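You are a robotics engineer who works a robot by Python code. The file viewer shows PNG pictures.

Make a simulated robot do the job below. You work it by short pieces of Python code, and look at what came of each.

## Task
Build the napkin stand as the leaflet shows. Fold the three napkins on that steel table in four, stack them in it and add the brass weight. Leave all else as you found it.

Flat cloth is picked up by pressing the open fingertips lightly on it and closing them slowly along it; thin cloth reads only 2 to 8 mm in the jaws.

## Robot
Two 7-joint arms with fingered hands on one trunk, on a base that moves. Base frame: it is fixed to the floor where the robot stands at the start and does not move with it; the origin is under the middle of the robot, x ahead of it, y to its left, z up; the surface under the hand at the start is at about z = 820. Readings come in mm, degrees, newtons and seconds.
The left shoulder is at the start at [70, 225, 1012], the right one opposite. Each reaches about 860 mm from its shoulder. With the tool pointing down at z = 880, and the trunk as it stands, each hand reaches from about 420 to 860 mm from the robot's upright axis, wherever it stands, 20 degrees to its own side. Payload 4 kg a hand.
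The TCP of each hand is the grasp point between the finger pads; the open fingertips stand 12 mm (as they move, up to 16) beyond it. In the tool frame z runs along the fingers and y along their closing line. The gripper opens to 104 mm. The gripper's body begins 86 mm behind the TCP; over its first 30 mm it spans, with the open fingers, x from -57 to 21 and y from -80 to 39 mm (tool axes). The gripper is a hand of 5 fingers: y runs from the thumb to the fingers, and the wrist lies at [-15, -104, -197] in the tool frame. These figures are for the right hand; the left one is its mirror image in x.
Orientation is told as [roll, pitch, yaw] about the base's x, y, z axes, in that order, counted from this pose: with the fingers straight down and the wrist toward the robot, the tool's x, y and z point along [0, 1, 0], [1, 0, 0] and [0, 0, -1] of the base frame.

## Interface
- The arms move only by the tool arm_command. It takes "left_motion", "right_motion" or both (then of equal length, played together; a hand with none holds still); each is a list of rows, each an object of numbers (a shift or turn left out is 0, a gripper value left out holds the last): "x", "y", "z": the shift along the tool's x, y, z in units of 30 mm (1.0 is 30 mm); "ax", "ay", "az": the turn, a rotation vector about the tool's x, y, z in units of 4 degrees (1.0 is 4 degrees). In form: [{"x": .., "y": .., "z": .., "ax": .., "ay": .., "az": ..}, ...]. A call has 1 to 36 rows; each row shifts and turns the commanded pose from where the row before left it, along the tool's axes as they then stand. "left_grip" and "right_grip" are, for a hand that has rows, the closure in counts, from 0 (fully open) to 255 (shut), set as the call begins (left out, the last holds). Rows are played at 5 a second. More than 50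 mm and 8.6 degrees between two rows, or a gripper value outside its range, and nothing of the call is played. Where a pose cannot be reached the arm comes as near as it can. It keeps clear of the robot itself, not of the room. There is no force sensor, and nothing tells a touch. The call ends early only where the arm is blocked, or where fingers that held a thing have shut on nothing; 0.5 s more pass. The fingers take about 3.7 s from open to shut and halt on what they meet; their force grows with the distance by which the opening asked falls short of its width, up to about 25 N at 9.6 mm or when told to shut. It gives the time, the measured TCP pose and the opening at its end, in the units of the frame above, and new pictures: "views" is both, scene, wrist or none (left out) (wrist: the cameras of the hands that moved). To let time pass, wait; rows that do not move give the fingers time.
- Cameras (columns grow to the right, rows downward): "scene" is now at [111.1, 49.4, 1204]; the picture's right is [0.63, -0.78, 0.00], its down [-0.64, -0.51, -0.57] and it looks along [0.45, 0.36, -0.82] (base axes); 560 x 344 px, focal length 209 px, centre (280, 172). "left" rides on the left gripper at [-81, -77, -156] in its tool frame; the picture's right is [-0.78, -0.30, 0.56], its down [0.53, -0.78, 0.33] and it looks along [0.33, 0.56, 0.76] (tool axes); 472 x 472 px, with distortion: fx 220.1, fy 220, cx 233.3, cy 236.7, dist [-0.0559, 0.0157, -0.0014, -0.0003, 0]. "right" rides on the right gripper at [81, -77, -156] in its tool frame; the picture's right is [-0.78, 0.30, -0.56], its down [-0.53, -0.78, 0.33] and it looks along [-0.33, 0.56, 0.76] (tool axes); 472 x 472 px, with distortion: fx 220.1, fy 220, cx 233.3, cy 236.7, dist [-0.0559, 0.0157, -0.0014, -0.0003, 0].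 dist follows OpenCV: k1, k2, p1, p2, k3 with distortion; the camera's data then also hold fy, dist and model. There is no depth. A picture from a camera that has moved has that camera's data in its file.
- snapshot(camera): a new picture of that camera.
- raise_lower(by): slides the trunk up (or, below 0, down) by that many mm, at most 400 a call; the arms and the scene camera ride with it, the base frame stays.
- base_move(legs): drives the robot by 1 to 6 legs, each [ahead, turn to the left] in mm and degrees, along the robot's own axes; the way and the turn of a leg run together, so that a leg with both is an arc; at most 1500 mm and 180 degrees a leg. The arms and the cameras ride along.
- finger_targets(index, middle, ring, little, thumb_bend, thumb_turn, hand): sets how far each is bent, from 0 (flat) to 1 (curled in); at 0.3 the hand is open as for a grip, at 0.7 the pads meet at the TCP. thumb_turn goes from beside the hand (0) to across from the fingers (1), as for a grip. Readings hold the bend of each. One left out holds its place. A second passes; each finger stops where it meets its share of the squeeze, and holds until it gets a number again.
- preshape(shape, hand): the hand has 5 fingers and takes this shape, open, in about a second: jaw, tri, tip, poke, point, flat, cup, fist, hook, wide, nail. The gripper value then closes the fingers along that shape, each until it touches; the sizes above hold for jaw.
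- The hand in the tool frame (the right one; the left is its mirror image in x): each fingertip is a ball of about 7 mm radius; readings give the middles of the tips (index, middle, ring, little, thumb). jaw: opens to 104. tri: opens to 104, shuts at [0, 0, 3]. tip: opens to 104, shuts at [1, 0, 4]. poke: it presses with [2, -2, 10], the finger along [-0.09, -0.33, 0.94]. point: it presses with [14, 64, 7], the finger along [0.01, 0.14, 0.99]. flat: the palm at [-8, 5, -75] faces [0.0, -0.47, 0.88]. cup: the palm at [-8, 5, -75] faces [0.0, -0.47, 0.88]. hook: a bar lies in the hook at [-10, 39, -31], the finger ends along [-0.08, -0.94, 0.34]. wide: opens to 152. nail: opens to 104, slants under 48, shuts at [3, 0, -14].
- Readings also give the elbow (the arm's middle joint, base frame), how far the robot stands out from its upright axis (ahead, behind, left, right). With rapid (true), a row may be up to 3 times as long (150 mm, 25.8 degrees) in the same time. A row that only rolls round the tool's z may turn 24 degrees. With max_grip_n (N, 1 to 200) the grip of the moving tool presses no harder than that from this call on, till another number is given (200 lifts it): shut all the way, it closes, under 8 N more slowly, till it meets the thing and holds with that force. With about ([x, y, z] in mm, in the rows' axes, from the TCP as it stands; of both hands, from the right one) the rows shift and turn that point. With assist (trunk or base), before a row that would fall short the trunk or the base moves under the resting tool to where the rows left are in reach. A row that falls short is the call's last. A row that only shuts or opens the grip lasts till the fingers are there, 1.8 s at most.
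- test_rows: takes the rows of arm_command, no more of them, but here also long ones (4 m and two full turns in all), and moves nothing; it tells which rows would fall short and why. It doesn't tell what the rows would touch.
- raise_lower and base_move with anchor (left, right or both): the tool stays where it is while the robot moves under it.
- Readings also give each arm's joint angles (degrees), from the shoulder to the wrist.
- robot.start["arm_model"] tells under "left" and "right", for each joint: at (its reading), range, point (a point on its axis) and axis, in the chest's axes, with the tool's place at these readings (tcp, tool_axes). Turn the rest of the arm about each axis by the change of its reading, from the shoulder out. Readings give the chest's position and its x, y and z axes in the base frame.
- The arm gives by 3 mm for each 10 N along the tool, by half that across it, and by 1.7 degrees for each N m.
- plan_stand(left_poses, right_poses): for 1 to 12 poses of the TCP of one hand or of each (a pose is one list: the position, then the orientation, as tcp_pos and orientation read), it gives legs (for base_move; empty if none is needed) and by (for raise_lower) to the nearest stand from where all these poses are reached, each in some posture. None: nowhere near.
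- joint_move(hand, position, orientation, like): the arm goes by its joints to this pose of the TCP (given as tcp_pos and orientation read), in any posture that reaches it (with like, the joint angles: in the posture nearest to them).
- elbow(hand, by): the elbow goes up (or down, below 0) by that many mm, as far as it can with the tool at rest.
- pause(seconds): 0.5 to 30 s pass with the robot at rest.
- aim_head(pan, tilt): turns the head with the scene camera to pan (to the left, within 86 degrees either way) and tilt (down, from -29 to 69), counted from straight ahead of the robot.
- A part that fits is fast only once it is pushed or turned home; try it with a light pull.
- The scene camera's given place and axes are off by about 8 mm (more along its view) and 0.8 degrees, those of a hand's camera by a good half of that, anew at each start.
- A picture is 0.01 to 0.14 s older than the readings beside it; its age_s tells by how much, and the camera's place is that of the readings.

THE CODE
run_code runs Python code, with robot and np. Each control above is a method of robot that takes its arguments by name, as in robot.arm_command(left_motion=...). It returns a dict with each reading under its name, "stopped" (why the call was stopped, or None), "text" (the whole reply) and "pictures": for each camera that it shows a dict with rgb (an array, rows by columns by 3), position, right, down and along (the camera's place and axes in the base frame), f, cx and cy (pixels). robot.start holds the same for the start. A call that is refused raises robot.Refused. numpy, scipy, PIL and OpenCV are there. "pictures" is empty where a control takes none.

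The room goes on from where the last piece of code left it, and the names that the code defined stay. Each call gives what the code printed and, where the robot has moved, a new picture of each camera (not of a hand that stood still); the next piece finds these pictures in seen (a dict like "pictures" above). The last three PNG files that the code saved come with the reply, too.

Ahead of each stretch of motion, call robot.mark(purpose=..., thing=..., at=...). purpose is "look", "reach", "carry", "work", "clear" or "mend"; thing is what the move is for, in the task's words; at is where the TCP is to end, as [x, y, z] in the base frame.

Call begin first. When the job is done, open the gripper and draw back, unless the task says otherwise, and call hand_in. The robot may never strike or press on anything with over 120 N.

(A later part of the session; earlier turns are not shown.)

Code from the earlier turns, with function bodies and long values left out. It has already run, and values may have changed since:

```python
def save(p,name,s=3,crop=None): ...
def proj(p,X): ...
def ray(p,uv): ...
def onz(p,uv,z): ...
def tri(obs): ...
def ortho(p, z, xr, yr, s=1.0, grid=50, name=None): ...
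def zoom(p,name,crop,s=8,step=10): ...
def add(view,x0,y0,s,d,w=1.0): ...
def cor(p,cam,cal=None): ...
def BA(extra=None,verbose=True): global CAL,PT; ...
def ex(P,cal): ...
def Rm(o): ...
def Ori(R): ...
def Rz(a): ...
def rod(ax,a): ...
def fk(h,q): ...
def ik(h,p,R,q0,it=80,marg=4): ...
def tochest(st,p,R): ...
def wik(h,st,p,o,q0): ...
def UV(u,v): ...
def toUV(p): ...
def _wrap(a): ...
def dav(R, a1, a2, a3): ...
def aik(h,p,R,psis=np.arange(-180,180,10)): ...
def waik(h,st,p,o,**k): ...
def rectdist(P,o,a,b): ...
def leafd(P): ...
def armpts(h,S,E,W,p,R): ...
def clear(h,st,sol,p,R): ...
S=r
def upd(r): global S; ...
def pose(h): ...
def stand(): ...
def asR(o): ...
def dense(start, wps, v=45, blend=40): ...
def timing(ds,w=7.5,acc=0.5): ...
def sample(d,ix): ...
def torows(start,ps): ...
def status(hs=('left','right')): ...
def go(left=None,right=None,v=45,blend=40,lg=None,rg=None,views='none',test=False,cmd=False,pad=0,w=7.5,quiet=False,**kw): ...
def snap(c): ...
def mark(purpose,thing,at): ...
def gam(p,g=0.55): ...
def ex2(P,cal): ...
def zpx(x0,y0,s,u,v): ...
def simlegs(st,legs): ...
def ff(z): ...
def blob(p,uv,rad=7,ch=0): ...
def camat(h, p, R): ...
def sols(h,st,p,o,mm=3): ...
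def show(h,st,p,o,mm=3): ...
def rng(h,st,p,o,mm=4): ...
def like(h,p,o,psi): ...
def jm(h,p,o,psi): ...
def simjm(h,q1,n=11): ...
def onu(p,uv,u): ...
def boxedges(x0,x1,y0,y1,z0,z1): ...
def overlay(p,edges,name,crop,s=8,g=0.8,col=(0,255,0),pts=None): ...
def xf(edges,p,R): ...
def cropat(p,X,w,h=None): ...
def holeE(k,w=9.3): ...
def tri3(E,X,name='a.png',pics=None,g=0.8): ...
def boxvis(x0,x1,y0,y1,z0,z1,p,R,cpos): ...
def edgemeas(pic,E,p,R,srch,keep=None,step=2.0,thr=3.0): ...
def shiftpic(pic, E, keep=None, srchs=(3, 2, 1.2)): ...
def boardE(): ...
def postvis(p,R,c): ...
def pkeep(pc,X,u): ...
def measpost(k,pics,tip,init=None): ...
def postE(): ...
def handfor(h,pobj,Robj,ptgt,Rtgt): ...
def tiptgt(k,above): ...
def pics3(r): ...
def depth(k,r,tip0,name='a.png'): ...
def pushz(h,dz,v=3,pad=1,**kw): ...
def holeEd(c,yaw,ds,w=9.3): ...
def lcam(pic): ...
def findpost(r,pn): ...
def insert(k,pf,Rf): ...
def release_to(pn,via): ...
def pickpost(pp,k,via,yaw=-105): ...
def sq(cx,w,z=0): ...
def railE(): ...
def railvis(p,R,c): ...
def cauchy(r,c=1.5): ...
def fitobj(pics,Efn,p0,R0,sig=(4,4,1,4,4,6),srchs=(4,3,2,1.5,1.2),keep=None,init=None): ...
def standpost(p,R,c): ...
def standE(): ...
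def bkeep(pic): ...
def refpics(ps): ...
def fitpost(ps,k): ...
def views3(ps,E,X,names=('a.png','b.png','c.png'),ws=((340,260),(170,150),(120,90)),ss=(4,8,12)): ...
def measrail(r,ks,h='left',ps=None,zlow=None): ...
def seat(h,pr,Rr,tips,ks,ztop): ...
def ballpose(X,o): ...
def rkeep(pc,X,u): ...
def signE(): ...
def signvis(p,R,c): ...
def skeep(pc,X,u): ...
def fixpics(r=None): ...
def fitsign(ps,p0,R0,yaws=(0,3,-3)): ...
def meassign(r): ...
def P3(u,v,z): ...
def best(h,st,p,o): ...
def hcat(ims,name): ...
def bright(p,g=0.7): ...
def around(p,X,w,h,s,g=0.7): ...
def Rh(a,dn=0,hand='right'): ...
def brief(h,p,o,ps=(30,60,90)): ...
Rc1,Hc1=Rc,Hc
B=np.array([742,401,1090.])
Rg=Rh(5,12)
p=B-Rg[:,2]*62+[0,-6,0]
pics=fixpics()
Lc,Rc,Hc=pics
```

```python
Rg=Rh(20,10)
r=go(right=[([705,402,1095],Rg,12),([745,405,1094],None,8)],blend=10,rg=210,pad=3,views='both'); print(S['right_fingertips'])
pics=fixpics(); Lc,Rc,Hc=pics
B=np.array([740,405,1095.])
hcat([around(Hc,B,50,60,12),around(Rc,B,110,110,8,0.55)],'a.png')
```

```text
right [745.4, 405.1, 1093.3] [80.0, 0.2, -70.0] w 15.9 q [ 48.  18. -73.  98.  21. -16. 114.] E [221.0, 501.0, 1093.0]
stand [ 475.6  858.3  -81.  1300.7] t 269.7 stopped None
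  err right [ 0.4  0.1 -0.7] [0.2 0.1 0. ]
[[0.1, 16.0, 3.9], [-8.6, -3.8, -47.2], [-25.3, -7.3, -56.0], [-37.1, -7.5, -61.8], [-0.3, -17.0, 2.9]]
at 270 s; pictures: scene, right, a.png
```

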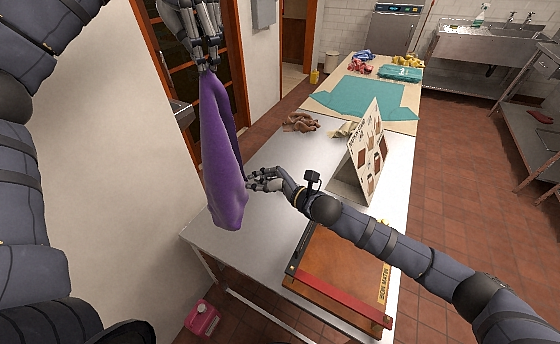

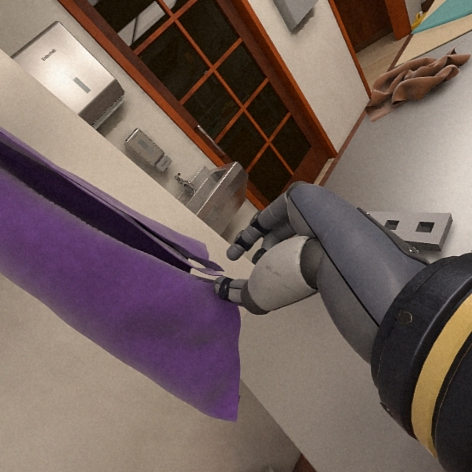

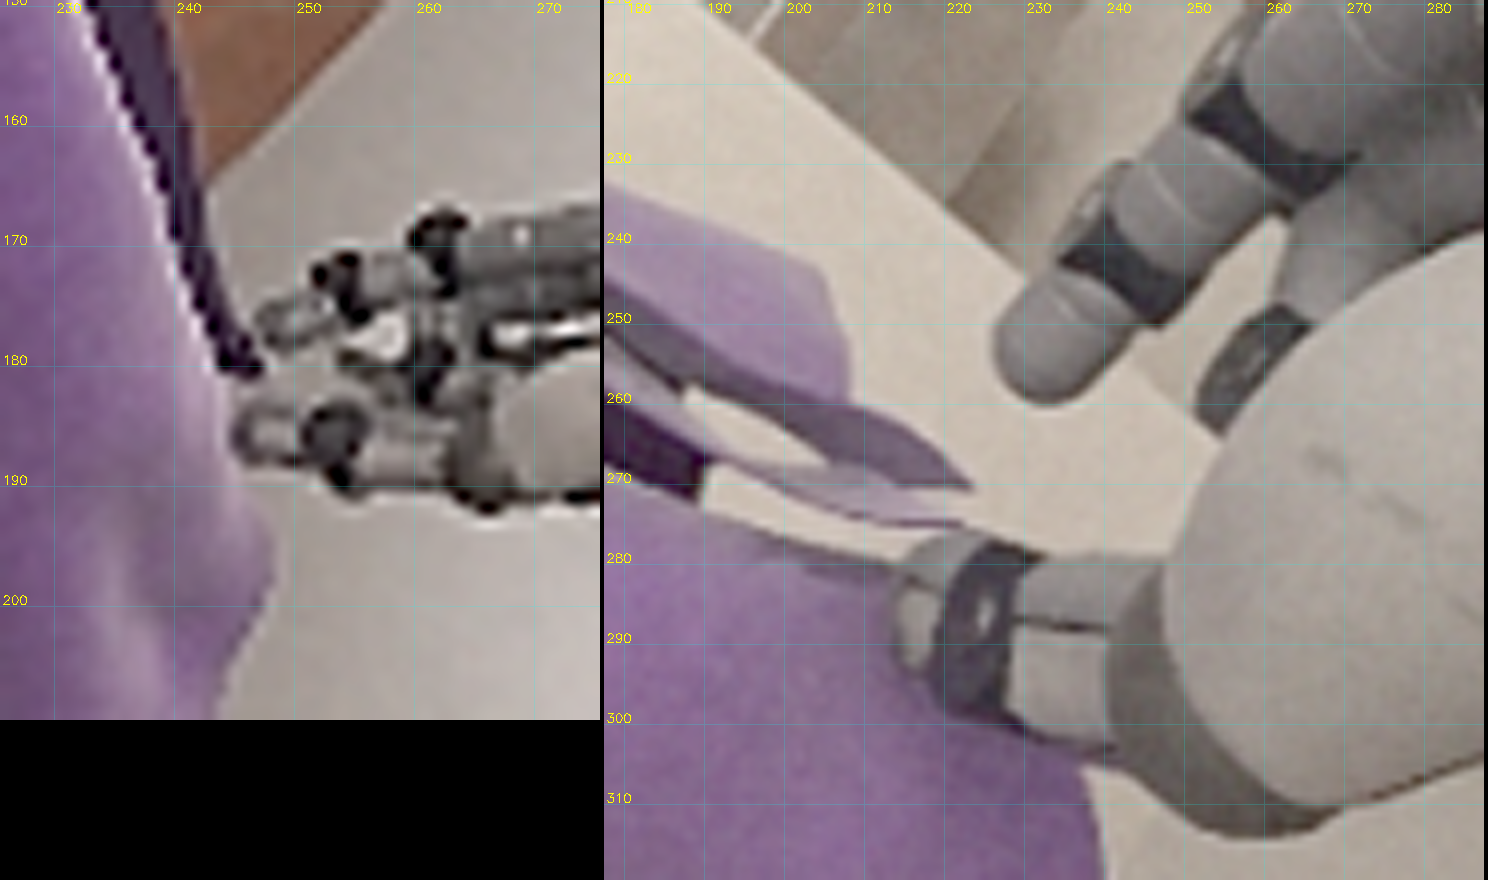

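```python
p,R=pose('right')
for uv in [(226,276),(224,271)]:
    X,e=tri([(Hc,(246.5,180)),(Rc,uv)]); print(X.round(1),(R.T@(X-p)).round(1),e,round(np.linalg.norm(X-pose('left')[0])))
for t in S['right_fingertips']: 
    X=p+R@np.array(t); print(t,X.round(),proj(Hc,X).round(1),proj(Rc,X).round(1))
for uv in [(226,276),(224,271),(205,267.5),(188,258)]:
    d=ray(Rc,uv)[0]; print(uv,[ (R.T@(Rc['position']+d*t-p)).round().tolist() for t in (175,190,205,220)])
zoom(bright(Rc,0.55),'a.png',(90,190,250,310),8,10)
```

```text
[ 751.9  411.9 1092. ] [ 0.2 -4.1  8.5] [array([0.13, 1.52]), array([-1.6, -4.6])] 310
[ 752.7  410.5 1093.7] [ 1.9 -2.6  8.5] [array([0.03, 0.68]), array([-0.65, -2.07])] 309
[0.1, 16.0, 3.9] [ 754.  391. 1093.] [[249.3 176.2]] [[234.1 251.3]]
[-8.6, -3.8, -47.2] [ 699.  392. 1093.] [[266.9 181.9]] [[276.9 260.5]]
[-25.3, -7.3, -56.0] [ 687.  392. 1078.] [[271.2 186.6]] [[301.9 273.5]]
[-37.1, -7.5, -61.8] [ 680.  389. 1068.] [[274.  189.2]] [[319.6 280. ]]
[-0.3, -17.0, 2.9] [ 742.  422. 1093.] [[247.9 184.9]] [[223.6 283.7]]
(226, 276) [[6.0, -15.0, -8.0], [-1.0, -9.0, 4.0], [-7.0, -3.0, 16.0], [-13.0, 3.0, 29.0]]
(224, 271) [[9.0, -13.0, -8.0], [3.0, -6.0, 4.0], [-3.0, -0.0, 16.0], [-9.0, 6.0, 29.0]]
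(205, 267.5) [[22.0, -15.0, -1.0], [17.0, -9.0, 11.0], [12.0, -3.0, 24.0], [8.0, 3.0, 37.0]]
(188, 258) [[36.0, -14.0, 3.0], [33.0, -8.0, 16.0], [29.0, -1.0, 29.0], [26.0, 5.0, 42.0]]
at 270 s; pictures: a.png
```

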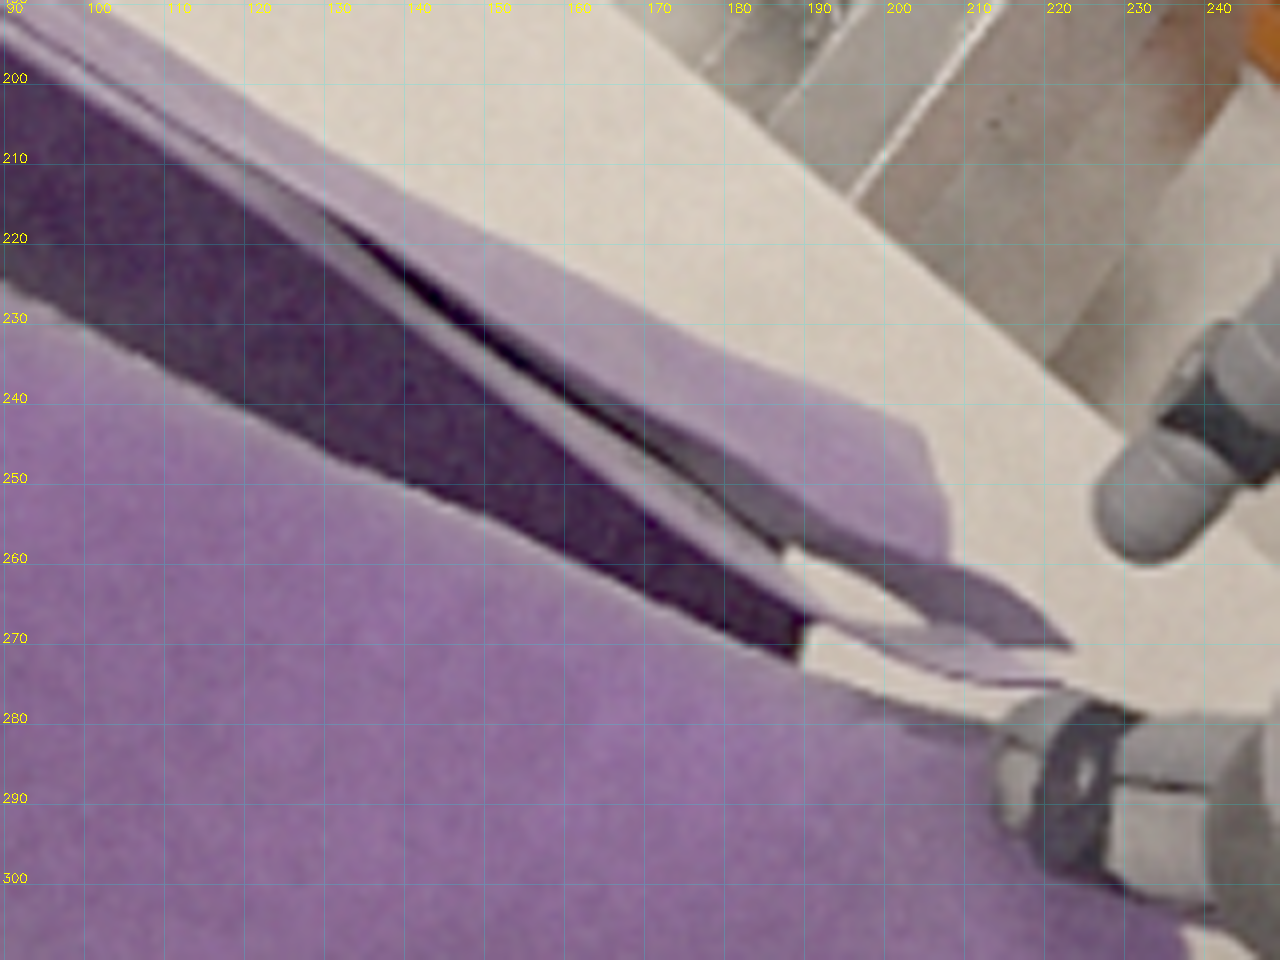

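```python
p,R=pose('right')
r=go(right=[(p+R@np.array([-1,0,22]),None,8)],pad=3,views='both')
pics=fixpics(); Lc,Rc,Hc=pics
B=pose('right')[0]
hcat([around(Hc,B,50,60,12),around(Rc,B,110,110,8,0.55)],'a.png')
```

```text
right [765.2, 412.1, 1088.9] [80.0, 0.2, -70.0] w 15.9 q [ 47.  14. -73.  95.  20. -17. 114.] E [241.1, 506.0, 1084.0]
stand [ 475.7  858.2  -81.  1300.7] t 271.3 stopped None
  err right [-0.4 -0.4  0.4] [ 0. -0.  0.]
at 271 s; pictures: scene, right, a.png
```

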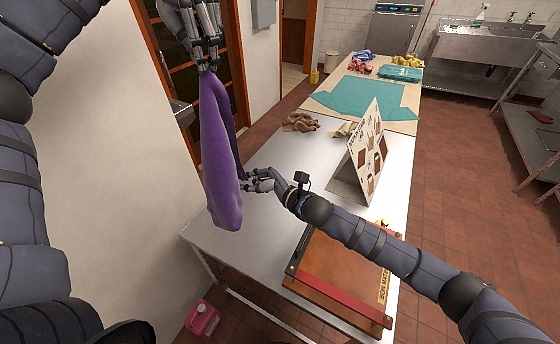

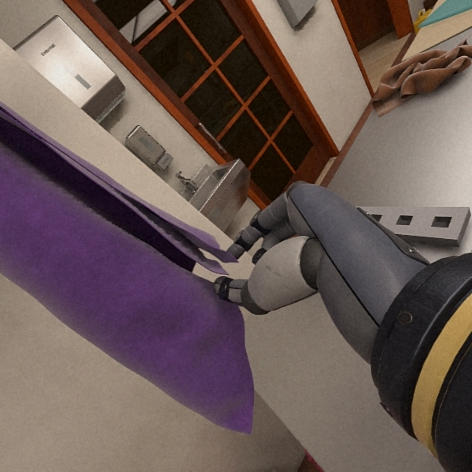

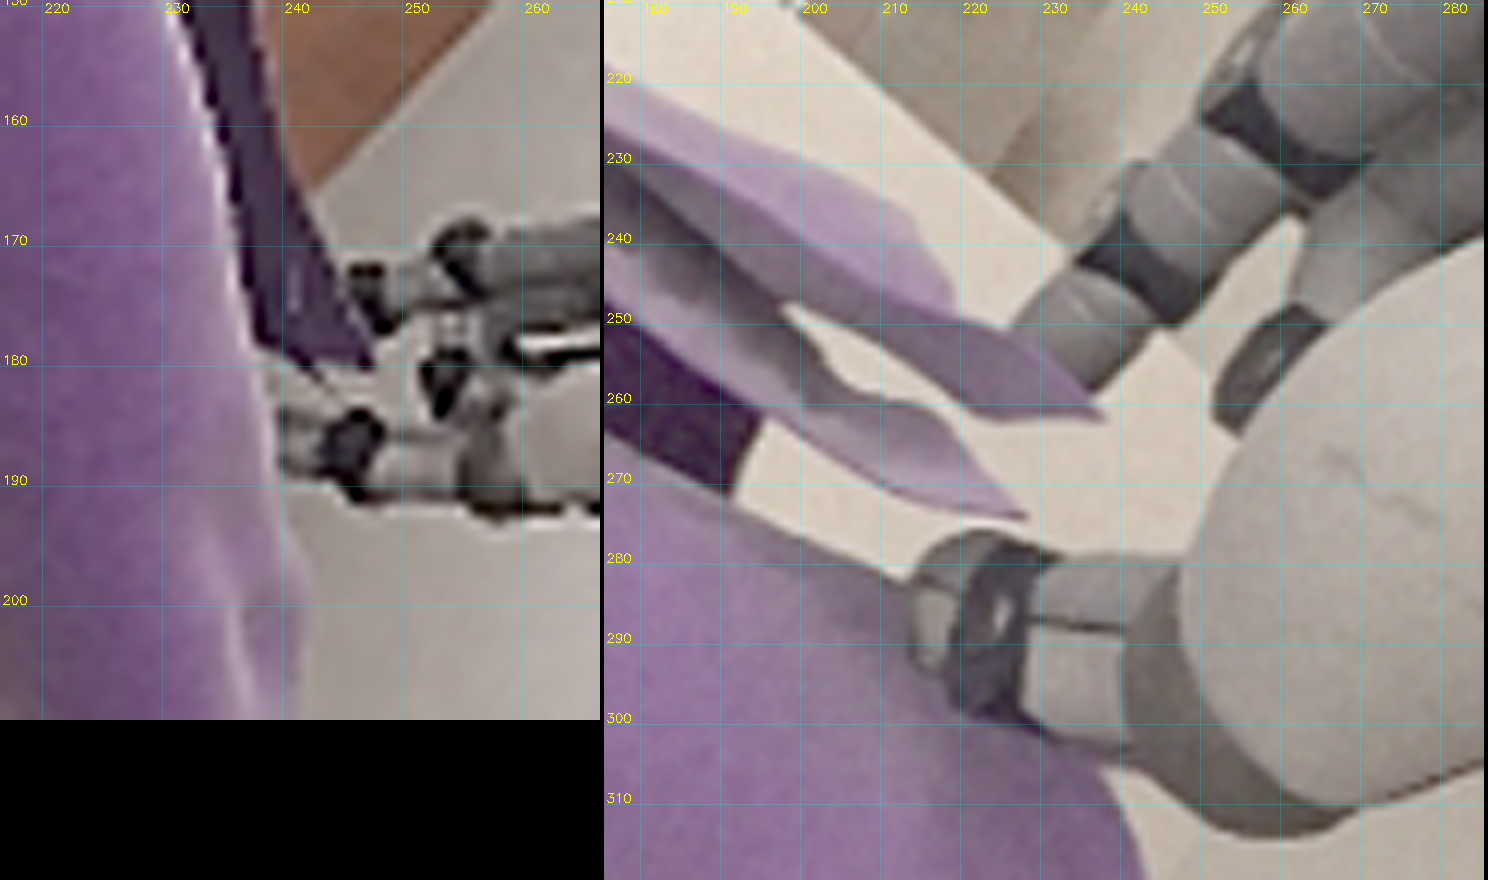

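```python
p,R=pose('right')
for a,uv in [((244,182),(228.5,274)),((247.7,180),(238,262))]:
    X,e=tri([(Hc,a),(Rc,uv)]); print(X.round(1),(R.T@(X-p)).round(1),e,round(np.linalg.norm(X-pose('left')[0])))
for uv in [(228.5,274),(238,262),(215,260.5),(226,251),(203,258),(222,261)]:
    d=ray(Rc,uv)[0]; print(uv,[ (R.T@(Rc['position']+d*t-p)).round().tolist() for t in (160,175,190,205,220)])
```

```text
[ 754.7  420.5 1095.2] [  5.  -11.5  -8. ] [array([0.04, 0.58]), array([-0.63, -1.92])] 306
[ 749.1  409.9 1096.3] [  4.5  -3.4 -17. ] [array([0.  , 0.26]), array([-0.25, -0.87])] 307
(228.5, 274) [[11.0, -20.0, -22.0], [5.0, -14.0, -10.0], [-1.0, -7.0, 2.0], [-8.0, -1.0, 15.0], [-14.0, 5.0, 27.0]]
(238, 262) [[10.0, -10.0, -28.0], [4.0, -3.0, -16.0], [-3.0, 4.0, -4.0], [-9.0, 11.0, 7.0], [-15.0, 18.0, 19.0]]
(215, 260.5) [[23.0, -15.0, -19.0], [18.0, -8.0, -6.0], [13.0, -1.0, 6.0], [8.0, 5.0, 18.0], [3.0, 12.0, 31.0]]
(226, 251) [[21.0, -6.0, -25.0], [15.0, 1.0, -13.0], [10.0, 8.0, -1.0], [5.0, 16.0, 11.0], [-1.0, 23.0, 23.0]]
(203, 258) [[31.0, -16.0, -15.0], [27.0, -10.0, -2.0], [23.0, -3.0, 10.0], [18.0, 3.0, 23.0], [14.0, 10.0, 36.0]]
(222, 261) [[19.0, -13.0, -21.0], [14.0, -7.0, -9.0], [8.0, 0.0, 3.0], [3.0, 7.0, 15.0], [-3.0, 14.0, 27.0]]
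at 271 s; pictures: none, as the robot has not moved
```

```python
p,R=pose('right')
r=go(right=[(p+R@np.array([-8,0,2]),None,8),(p+R@np.array([-8,-14,4]),None,8)],blend=4,pad=3,views='both')
pics=fixpics(); Lc,Rc,Hc=pics
B=pose('right')[0]
hcat([around(Hc,B,50,60,12),around(Rc,B,110,110,8,0.55)],'a.png')
```

```text
right [763.1, 426.0, 1079.8] [80.0, 0.2, -70.0] w 15.9 q [ 45.  14. -73.  97.  16. -18. 116.] E [238.0, 515.0, 1074.0]
stand [ 475.6  858.2  -81.  1300.1] t 272.9 stopped None
  err right [ 0.3 -0.2 -0.6] [ 0. -0.  0.]
at 274 s; pictures: scene, right, a.png
```

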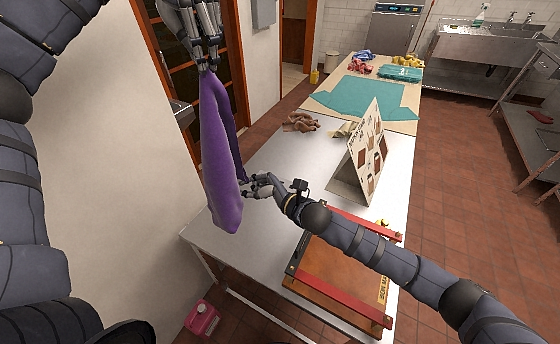

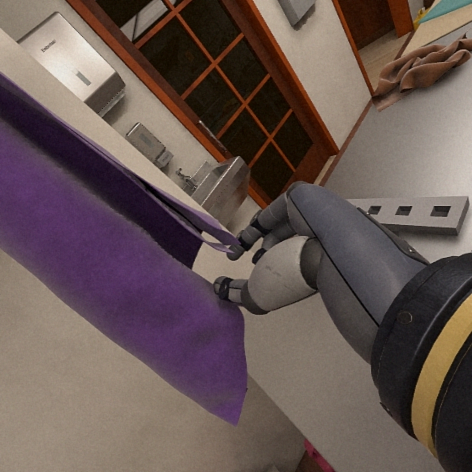

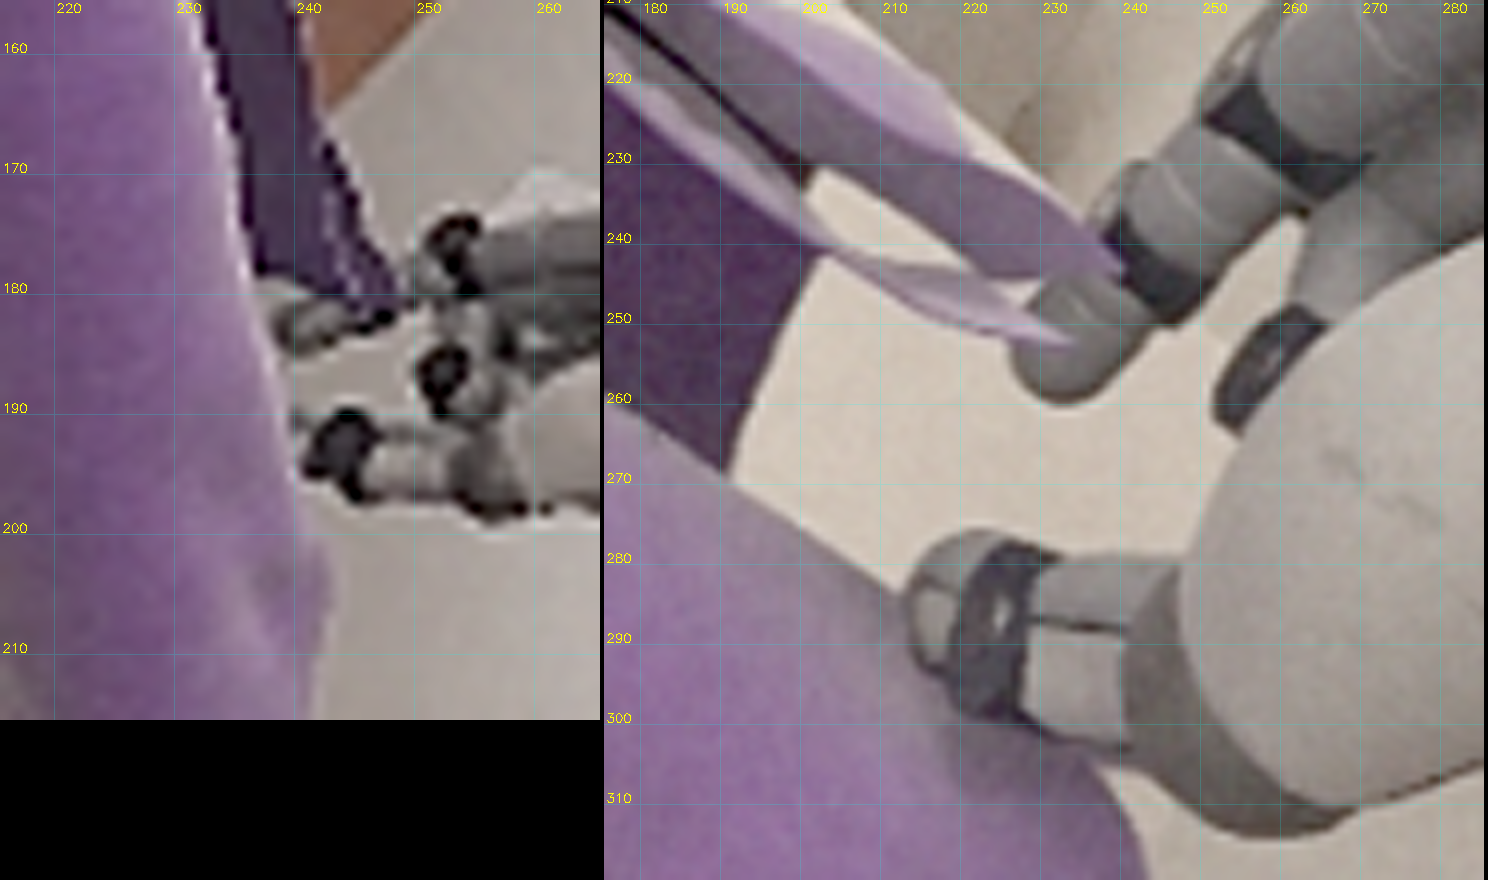

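```python
p,R=pose('right')
for a,uv in [((246,182.5),(234.5,252.5)),((248.8,181.5),(241,244))]:
    X,e=tri([(Hc,a),(Rc,uv)]); print(X.round(1),(R.T@(X-p)).round(1),e,round(np.linalg.norm(X-pose('left')[0])))
def onx(cam,uv,x,h='right'):
    p,R=pose(h); o=R.T@(cam['position']-p); d=R.T@ray(cam,uv)[0]; return (o+d*(x-o[0])/d[0]).round(1)
print('B hem',[onx(Rc,uv,13).tolist() for uv in [(234.5,252.5),(228,246),(221,243),(210,242),(202,242)]])
print('D hem',[onx(Rc,uv,13).tolist() for uv in [(241,244),(236,237),(228,231),(220,229)]])
```

```text
[ 750.1  418.2 1092.8] [ 10.3   2.8 -16.9] [array([-0.04,  0.44]), array([-0.29, -1.51])] 309
[ 744.6  411.9 1094.4] [ 10.5   6.9 -24.4] [array([-0.01,  0.05]), array([-0.02, -0.16])] 309
B hem [[13.0, -2.6, -23.7], [13.0, 9.1, -8.3], [13.0, 18.8, 8.8], [13.0, 31.6, 38.7], [13.0, 42.0, 65.5]]
D hem [[13.0, 3.3, -29.2], [13.0, 15.2, -16.9], [13.0, 31.0, 3.8], [13.0, 43.8, 26.1]]
at 274 s; pictures: none, as the robot has not moved
```

```python
p,R=pose('right')
r=go(right=[(p+R@np.array([0,7.5,0]),None,6),(p+R@np.array([23,7.5,0]),Rh(20,2),7)],blend=3,pad=3,views='both')
pics=fixpics(); Lc,Rc,Hc=pics
B=pose('right')[0]
hcat([around(Hc,B,50,60,12),around(Rc,B,110,110,8,0.55)],'a.png')
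```

```text
right [769.4, 420.7, 1102.8] [87.8, 0.1, -69.8] w 15.9 q [ 42.  12. -69.  95.  16. -12. 116.] E [248.0, 525.0, 1063.0]
stand [ 475.7  858.3  -81.  1300.1] t 276.0 stopped None
  err right [-0.   0.5  0.4] [0.  0.2 0.2]
at 278 s; pictures: scene, right, a.png
```

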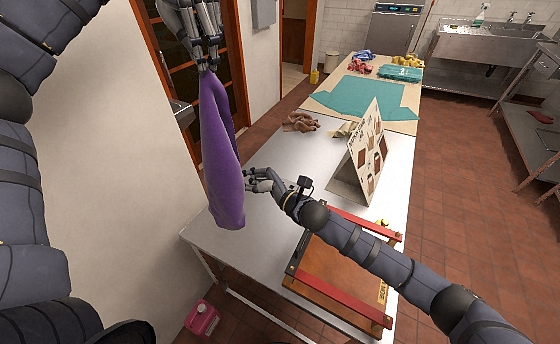

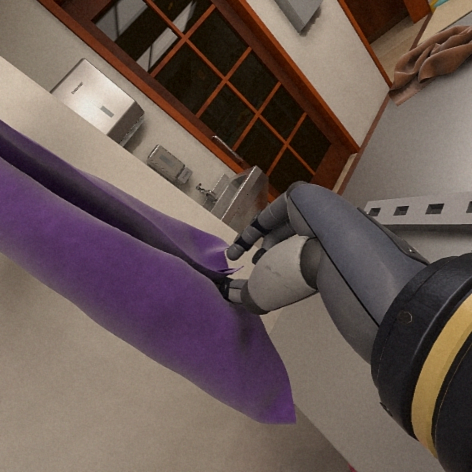

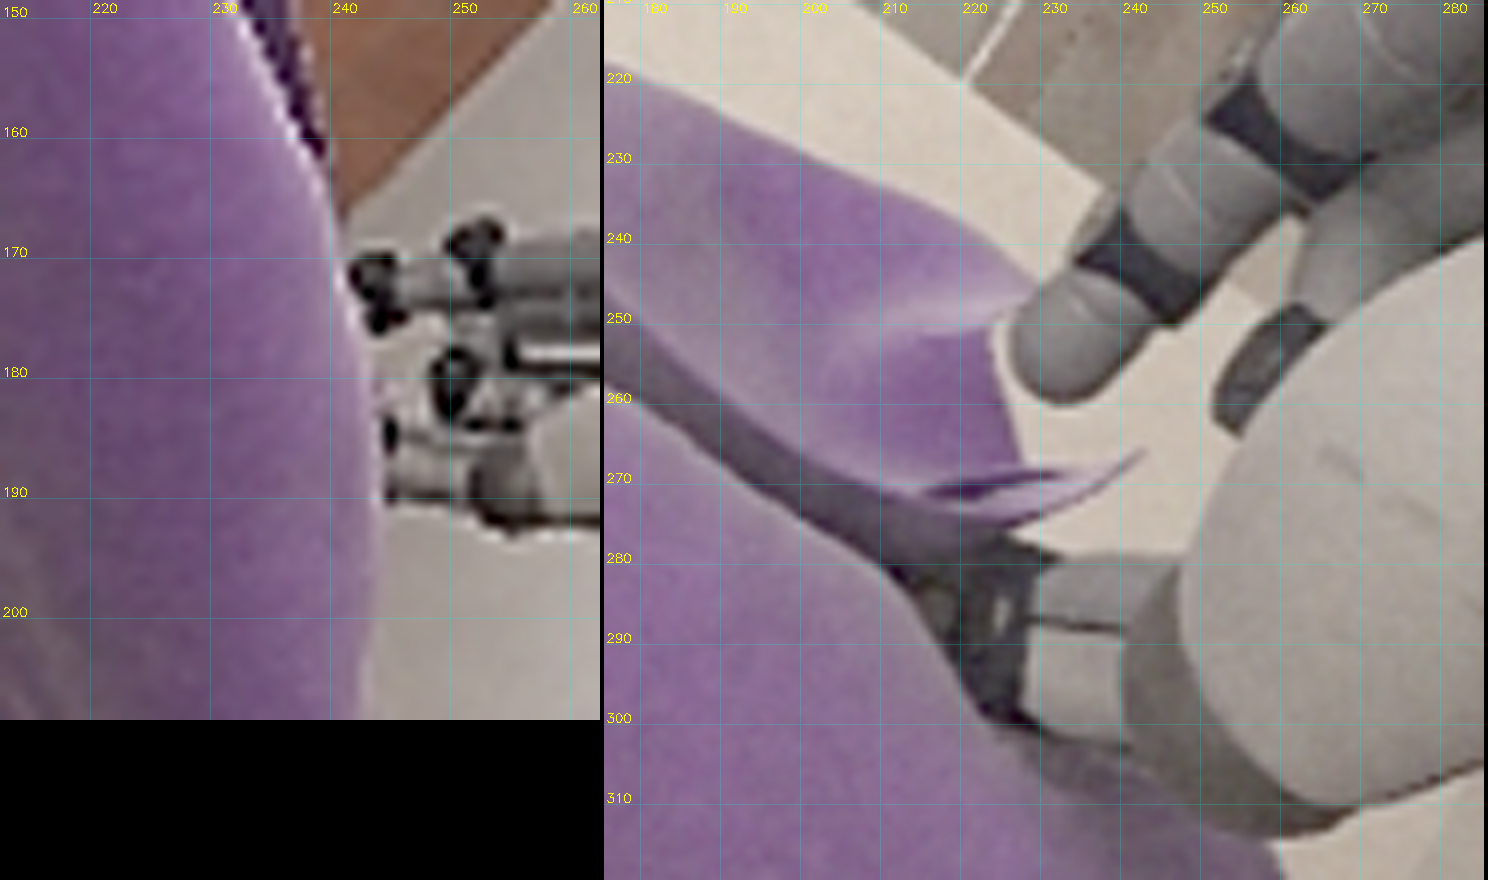

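```python
for x in (-4,-9,-13):
    print(x,'B',onx(Rc,(243,266),x),'D',onx(Rc,(232.5,268),x),'Dhem',onx(Rc,(227.5,266),x),onx(Rc,(223,251),x))
print('side hems at x=0..10', [onx(Rc,uv,x).tolist() for uv,x in (((234,272.5),0),((225,275),8),((222,270),0),((213,271),8))])
zoom(bright(Rc,0.5),'a.png',(195,235,260,295),18,5)
```

```text
-4 B [ -4.   -1.9 -12.3] D [-4.   0.3  4.2] Dhem [-4.   5.3 15. ] [-4.  30.1 37.7]
-9 B [-9.   3.2 -3.7] D [-9.   5.6 13.7] Dhem [-9.  10.8 25.2] [-9.  37.2 49.3]
-13 B [-13.    7.3   3.2] D [-13.    9.8  21.4] Dhem [-13.   15.3  33.4] [-13.   42.9  58.6]
side hems at x=0..10 [[0.0, -9.4, -8.5], [8.0, -16.6, -10.8], [0.0, -1.4, 14.7], [8.0, -6.9, 14.4]]
at 278 s; pictures: a.png
```

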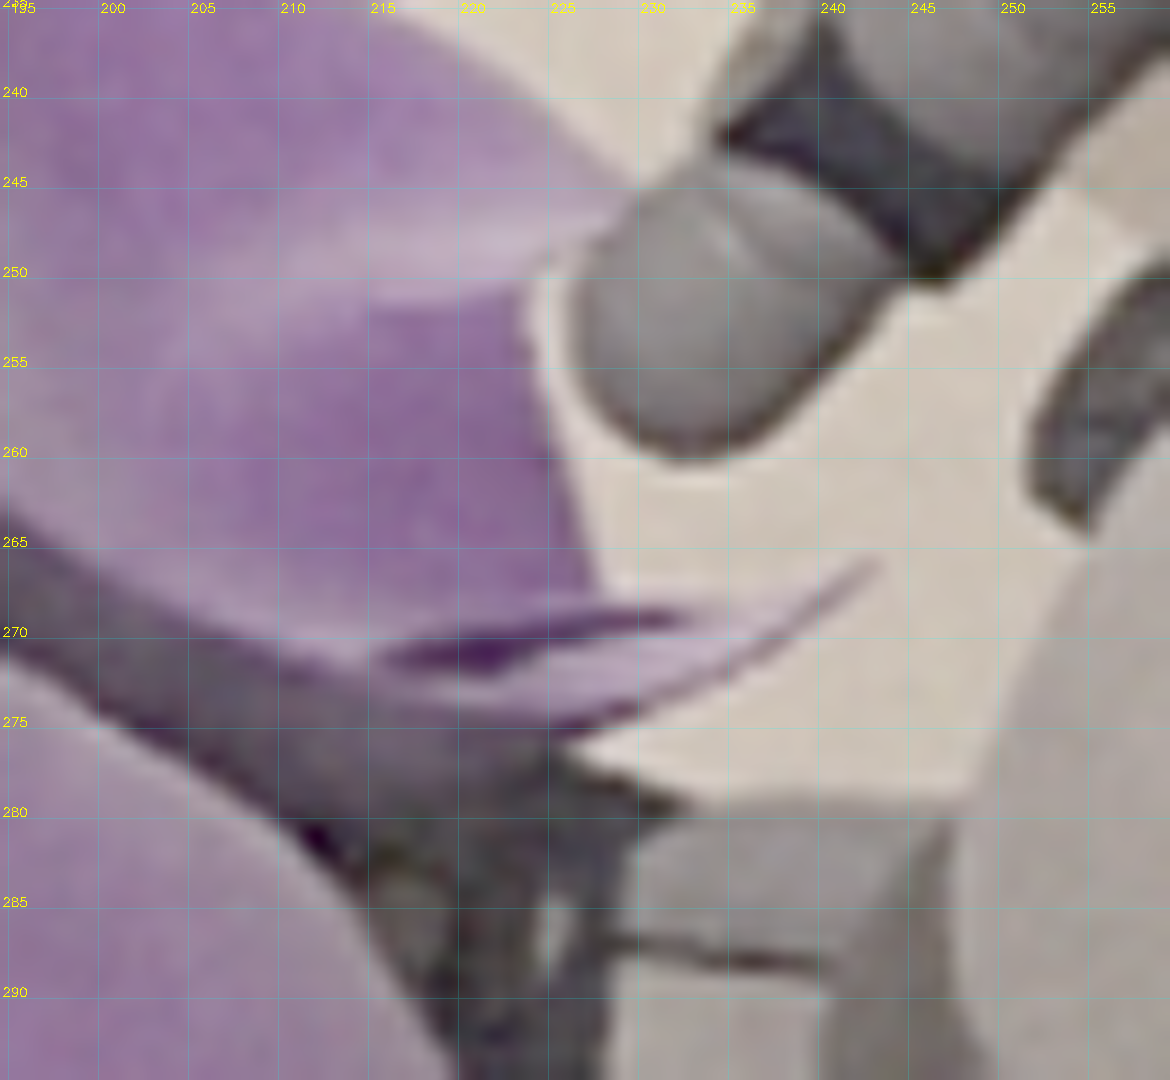

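```python
r=upd(robot.arm_command(right_motion=[{'x':0}]*6,right_grip=255,max_grip_n=7.5,views='wrist')); status(['right']); print(S['right_fingertips'])
Ra_=cor(r['pictures']['right'],'right')
p,R=pose('right')
mark('work','purple napkin: draw its hem out',p+[-60,10,15])
r=go(right=[(p+[-60,10,15],Rh(15,10),15)],pad=2,views='both')
pics=fixpics(); Lc,Rc,Hc=pics
B=pose('right')[0]
hcat([zoom(bright(Ra_,0.55),None,(175,215,275,315),7),zoom(bright(Rc,0.55),None,(175,215,275,315),7)],'a.png')
```

```text
right [769.6, 420.8, 1102.8] [87.8, 0.1, -69.8] w 0.0 q [ 42.  12. -69.  95.  16. -12. 116.] E [248.0, 525.0, 1063.0]
stand [ 475.7  858.2  -81.  1300.1] t 280.4 stopped None
[[0.9, 5.0, 4.1], [-8.7, -2.8, -58.9], [-24.9, -5.0, -64.9], [-37.3, -6.6, -69.5], [-1.0, -7.3, 3.0]]
right [709.6, 431.3, 1117.3] [80.3, -0.3, -75.0] w 0.0 q [ 40.  21. -66. 112.  13. -28. 116.] E [194.0, 534.0, 1065.0]
stand [ 475.8  858.2  -81.  1301. ] t 282.2 stopped None
  err right [ 0.   0.5 -0.5] [-0.2 -0.4  0. ]
at 283 s; pictures: scene, right, a.png
```

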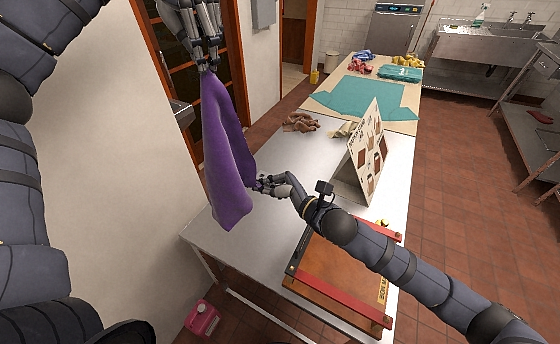

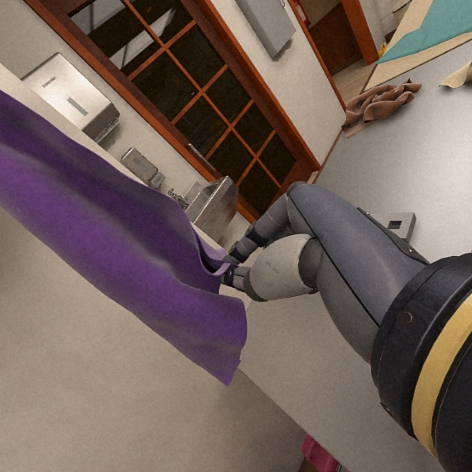

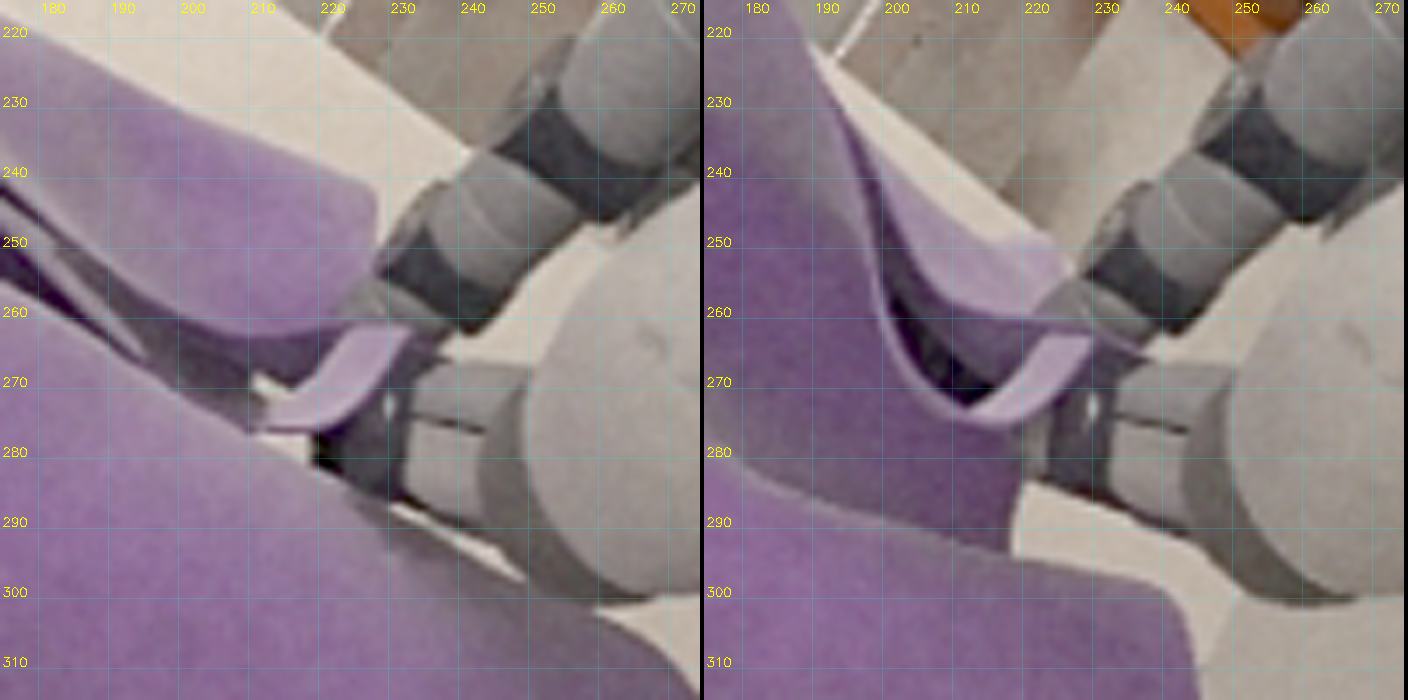

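```python
pL=P3(690,140,1250); pR=P3(400,140,1250)
mark('work','purple napkin: stretch its hem',pR)
r=go(left=[(P3(630,125,1350),[0,-18,-155]),(pL,[0,-18,-115])],right=[(P3(405,135,1170),[45,-10,-72]),(pR,[10,-15,-70])],v=30,pad=2,views='both')
pics=fixpics(); Lc,Rc,Hc=pics
save(bright(Hc,0.8),'a.png',4,crop=(130,70,350,270))
```

```text
left [950.5, 398.9, 1250.5] [0.2, -18.2, -115.2] w 0.0 q [110.  86. -92. 100. 114. -55. -24.] E [1039.0, 835.0, 1315.0]
right [662.6, 422.0, 1250.4] [9.7, -14.9, -70.3] w 0.0 q [ 97.   8. -76. 114.  50. -95.  92.] E [287.0, 427.0, 1345.0]
stand [ 475.9  858.3  -81.  1300.7] t 286.6 stopped None
  err left [-0.  -0.2  0.5] [-0.3 -0.1 -0.1]
  err right [ 1.1 -0.4  0.4] [-0.   0.3 -0.4]
at 289 s; pictures: scene, right, left, a.png
```

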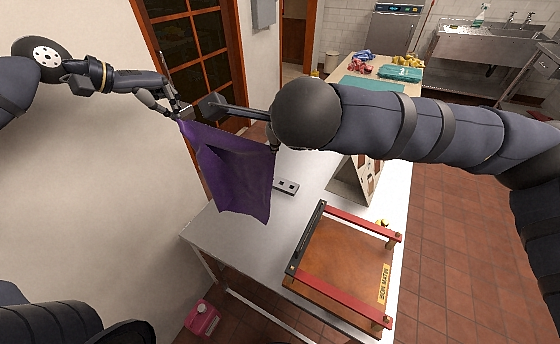

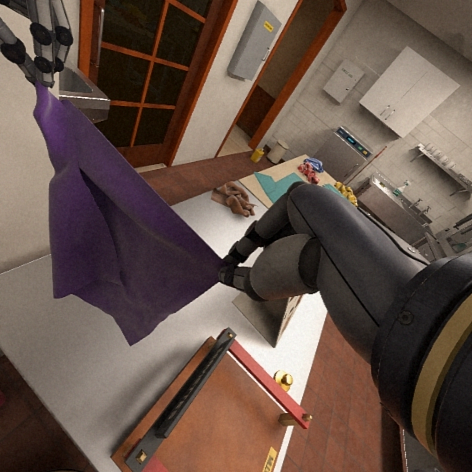

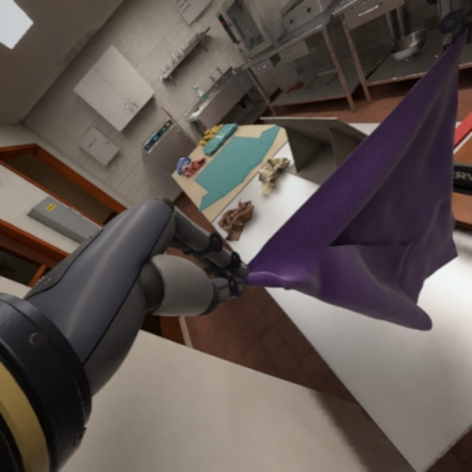

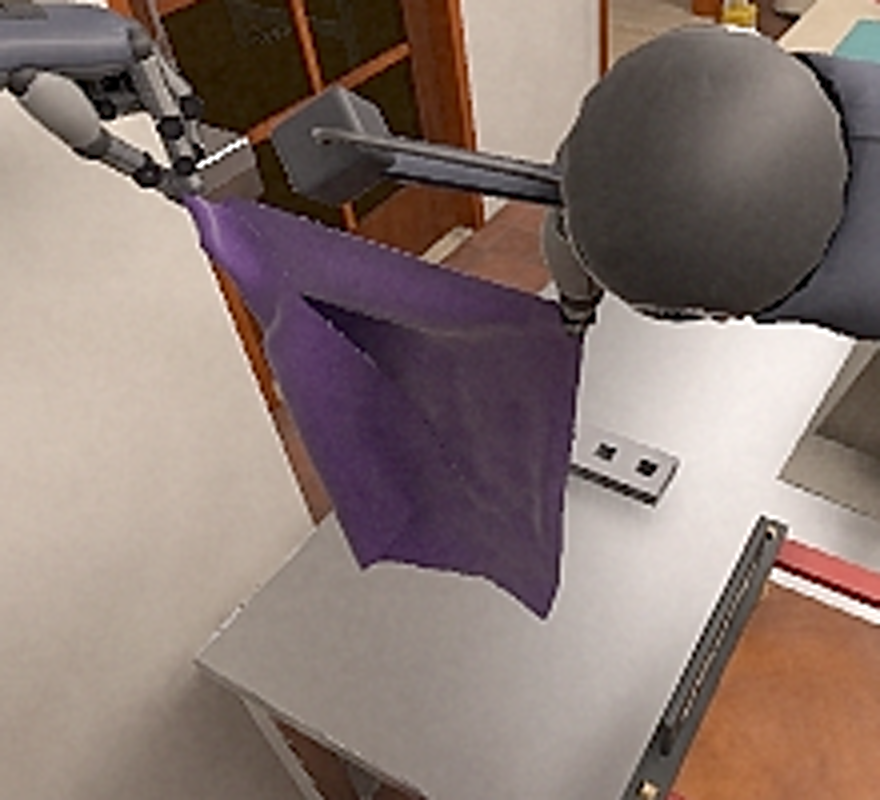

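```python
hcat([zoom(bright(Rc,0.5),None,(20,70,240,360),4,20)],'a.png')
hcat([zoom(bright(Lc,0.5),None,(230,20,472,350),3,20),zoom(bright(Hc,0.5),None,(170,110,290,235),7,10)],'b.png')
for obs in ([(Hc,(267,224)),(Rc,(131,345)),(Lc,(457,256))],[(Hc,(221.5,212)),(Rc,(55,299)),(Lc,(431,329))],[(Hc,(206,143.5)),(Rc,(79,166)),(Lc,(331,245))]):
    X,e=tri(obs); print(X.round(),toUV(X[:2]).round(),e)
```

```text
[695. 425. 922.] [434. 135.] [array([-0.95,  0.9 ]), array([0.22, 0.47]), array([-2.47, -1.75])]
[835. 464. 963.] [569.  85.] [array([-1.33,  1.05]), array([ 0.83, -0.1 ]), array([-2.25, -2.77])]
[ 863.  411. 1191.] [602. 135.] [array([-1.25, -0.21]), array([0.71, 3.13]), array([-2.07, -1.86])]
at 289 s; pictures: a.png, b.png
```

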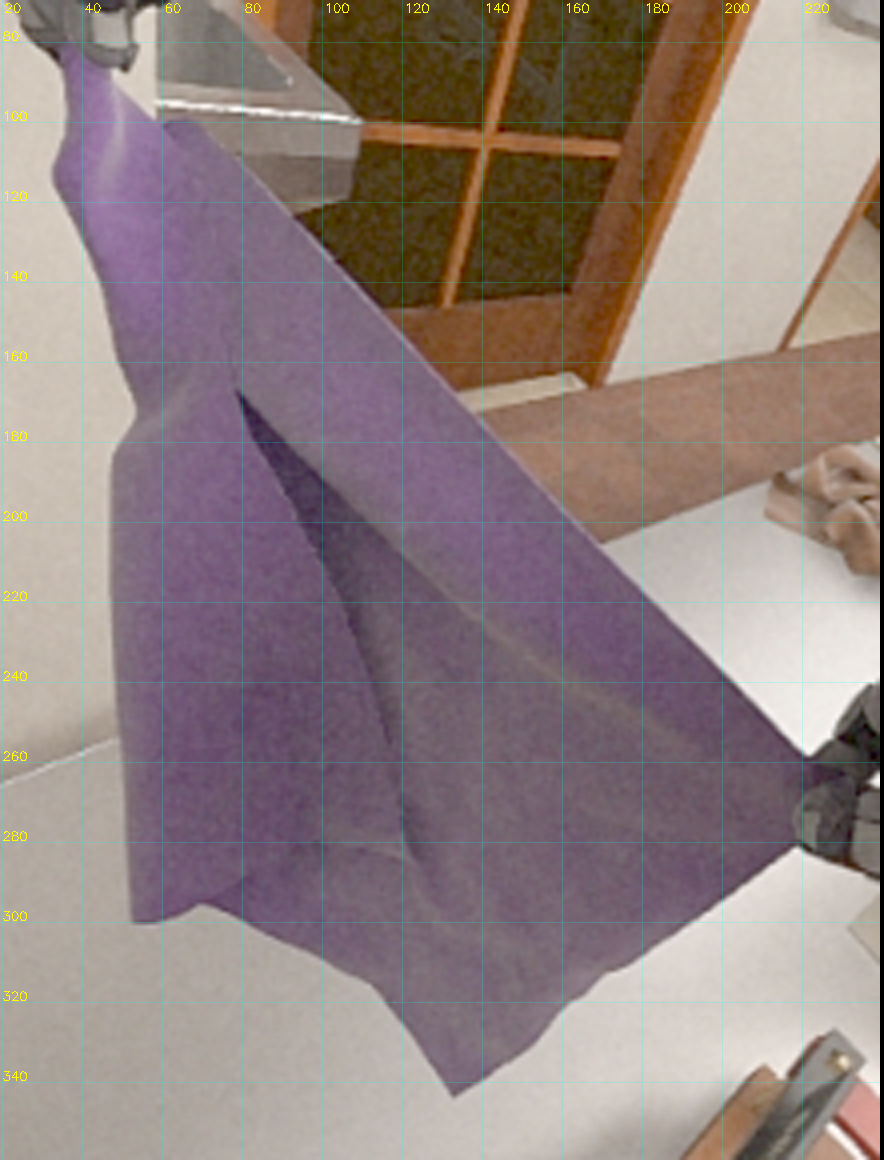

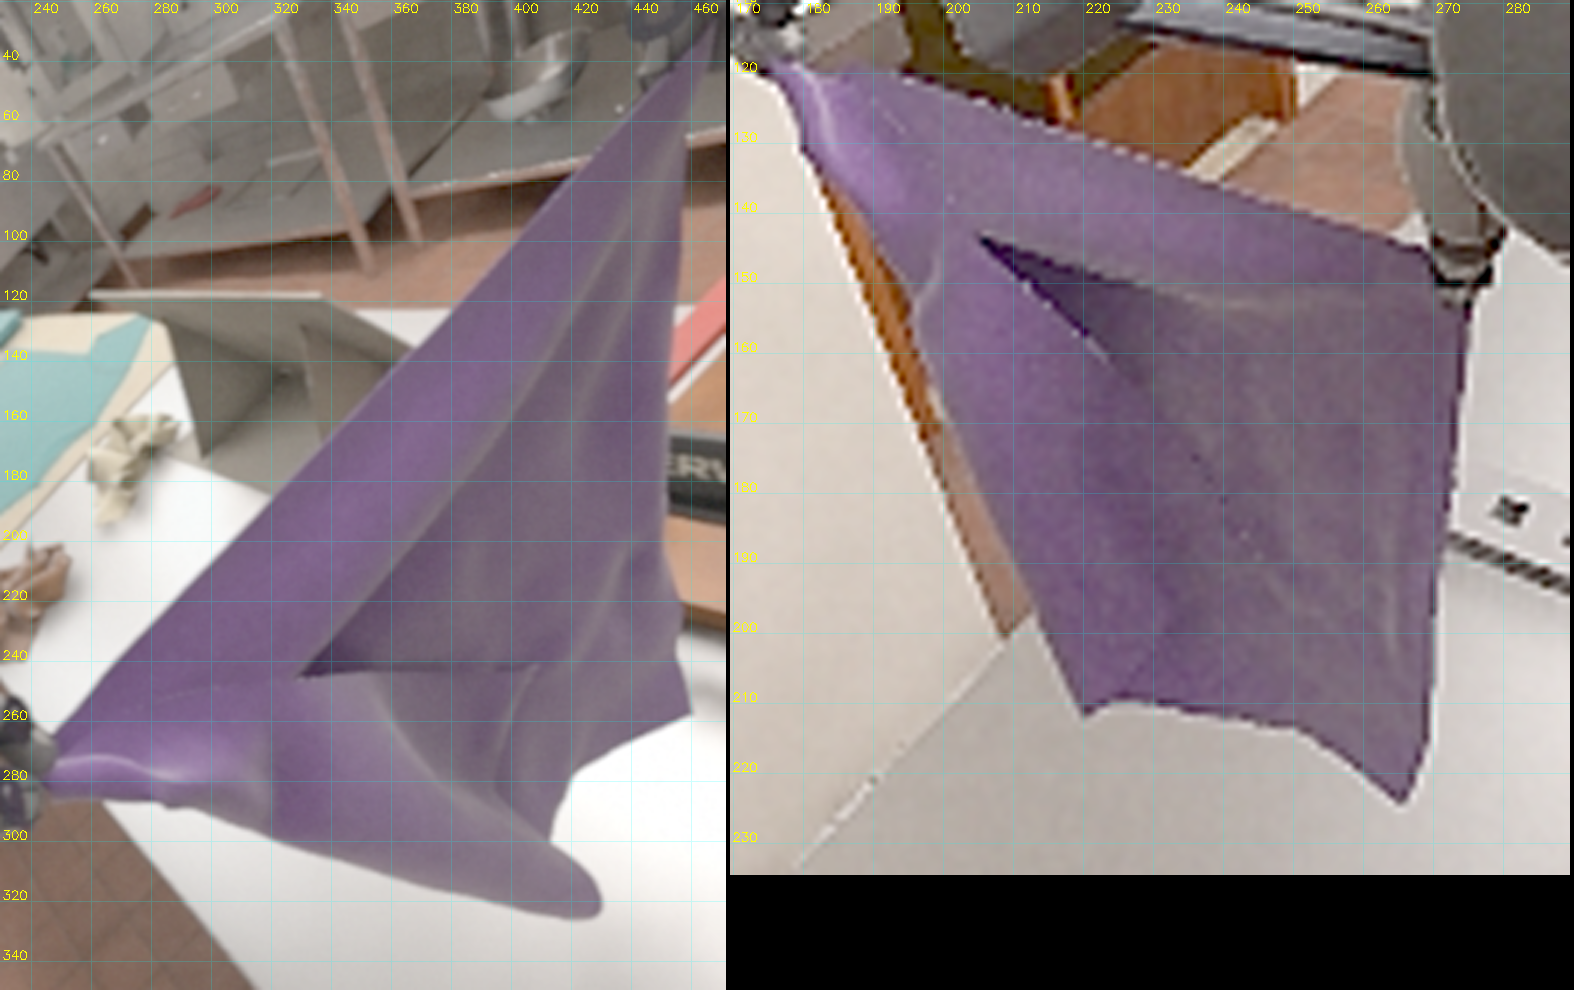

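```python
mark('mend','purple napkin: shed the extra corner',P3(388,140,1250))
Rc0=Rc
r=go(right=[(P3(388,140,1250),None,3)],rg=255,max_grip_n=2,pad=3,views='both',cmd=True); status(['left']); print(S['right_fingertips'])
pics=fixpics(); Lc,Rc,Hc=pics
hcat([zoom(bright(Rc0,0.5),None,(190,230,260,300),10),zoom(bright(Rc,0.5),None,(190,230,260,300),10)],'a.png')
```

```text
right [649.8, 422.9, 1249.9] [9.7, -14.9, -70.3] w 0.0 q [ 96.  10. -75. 116.  50. -95.  92.] E [275.0, 426.0, 1343.0]
stand [ 475.8  858.3  -81.  1300.7] t 291.4 stopped None
  err right [ 0.3 -0.4 -0.1] [-0.   0.3 -0.4]
left [950.3, 398.9, 1250.6] [0.2, -18.2, -115.2] w 0.0 q [110.  86. -92. 100. 114. -55. -24.] E [1039.0, 835.0, 1315.0]
stand [ 475.8  858.3  -81.  1300.7] t 291.4 stopped None
[[1.8, 3.1, 3.4], [-10.5, -4.3, -52.7], [-24.6, -5.5, -60.2], [-37.3, -7.9, -65.5], [-1.2, -9.2, 4.5]]
at 291 s; pictures: scene, right, a.png
```

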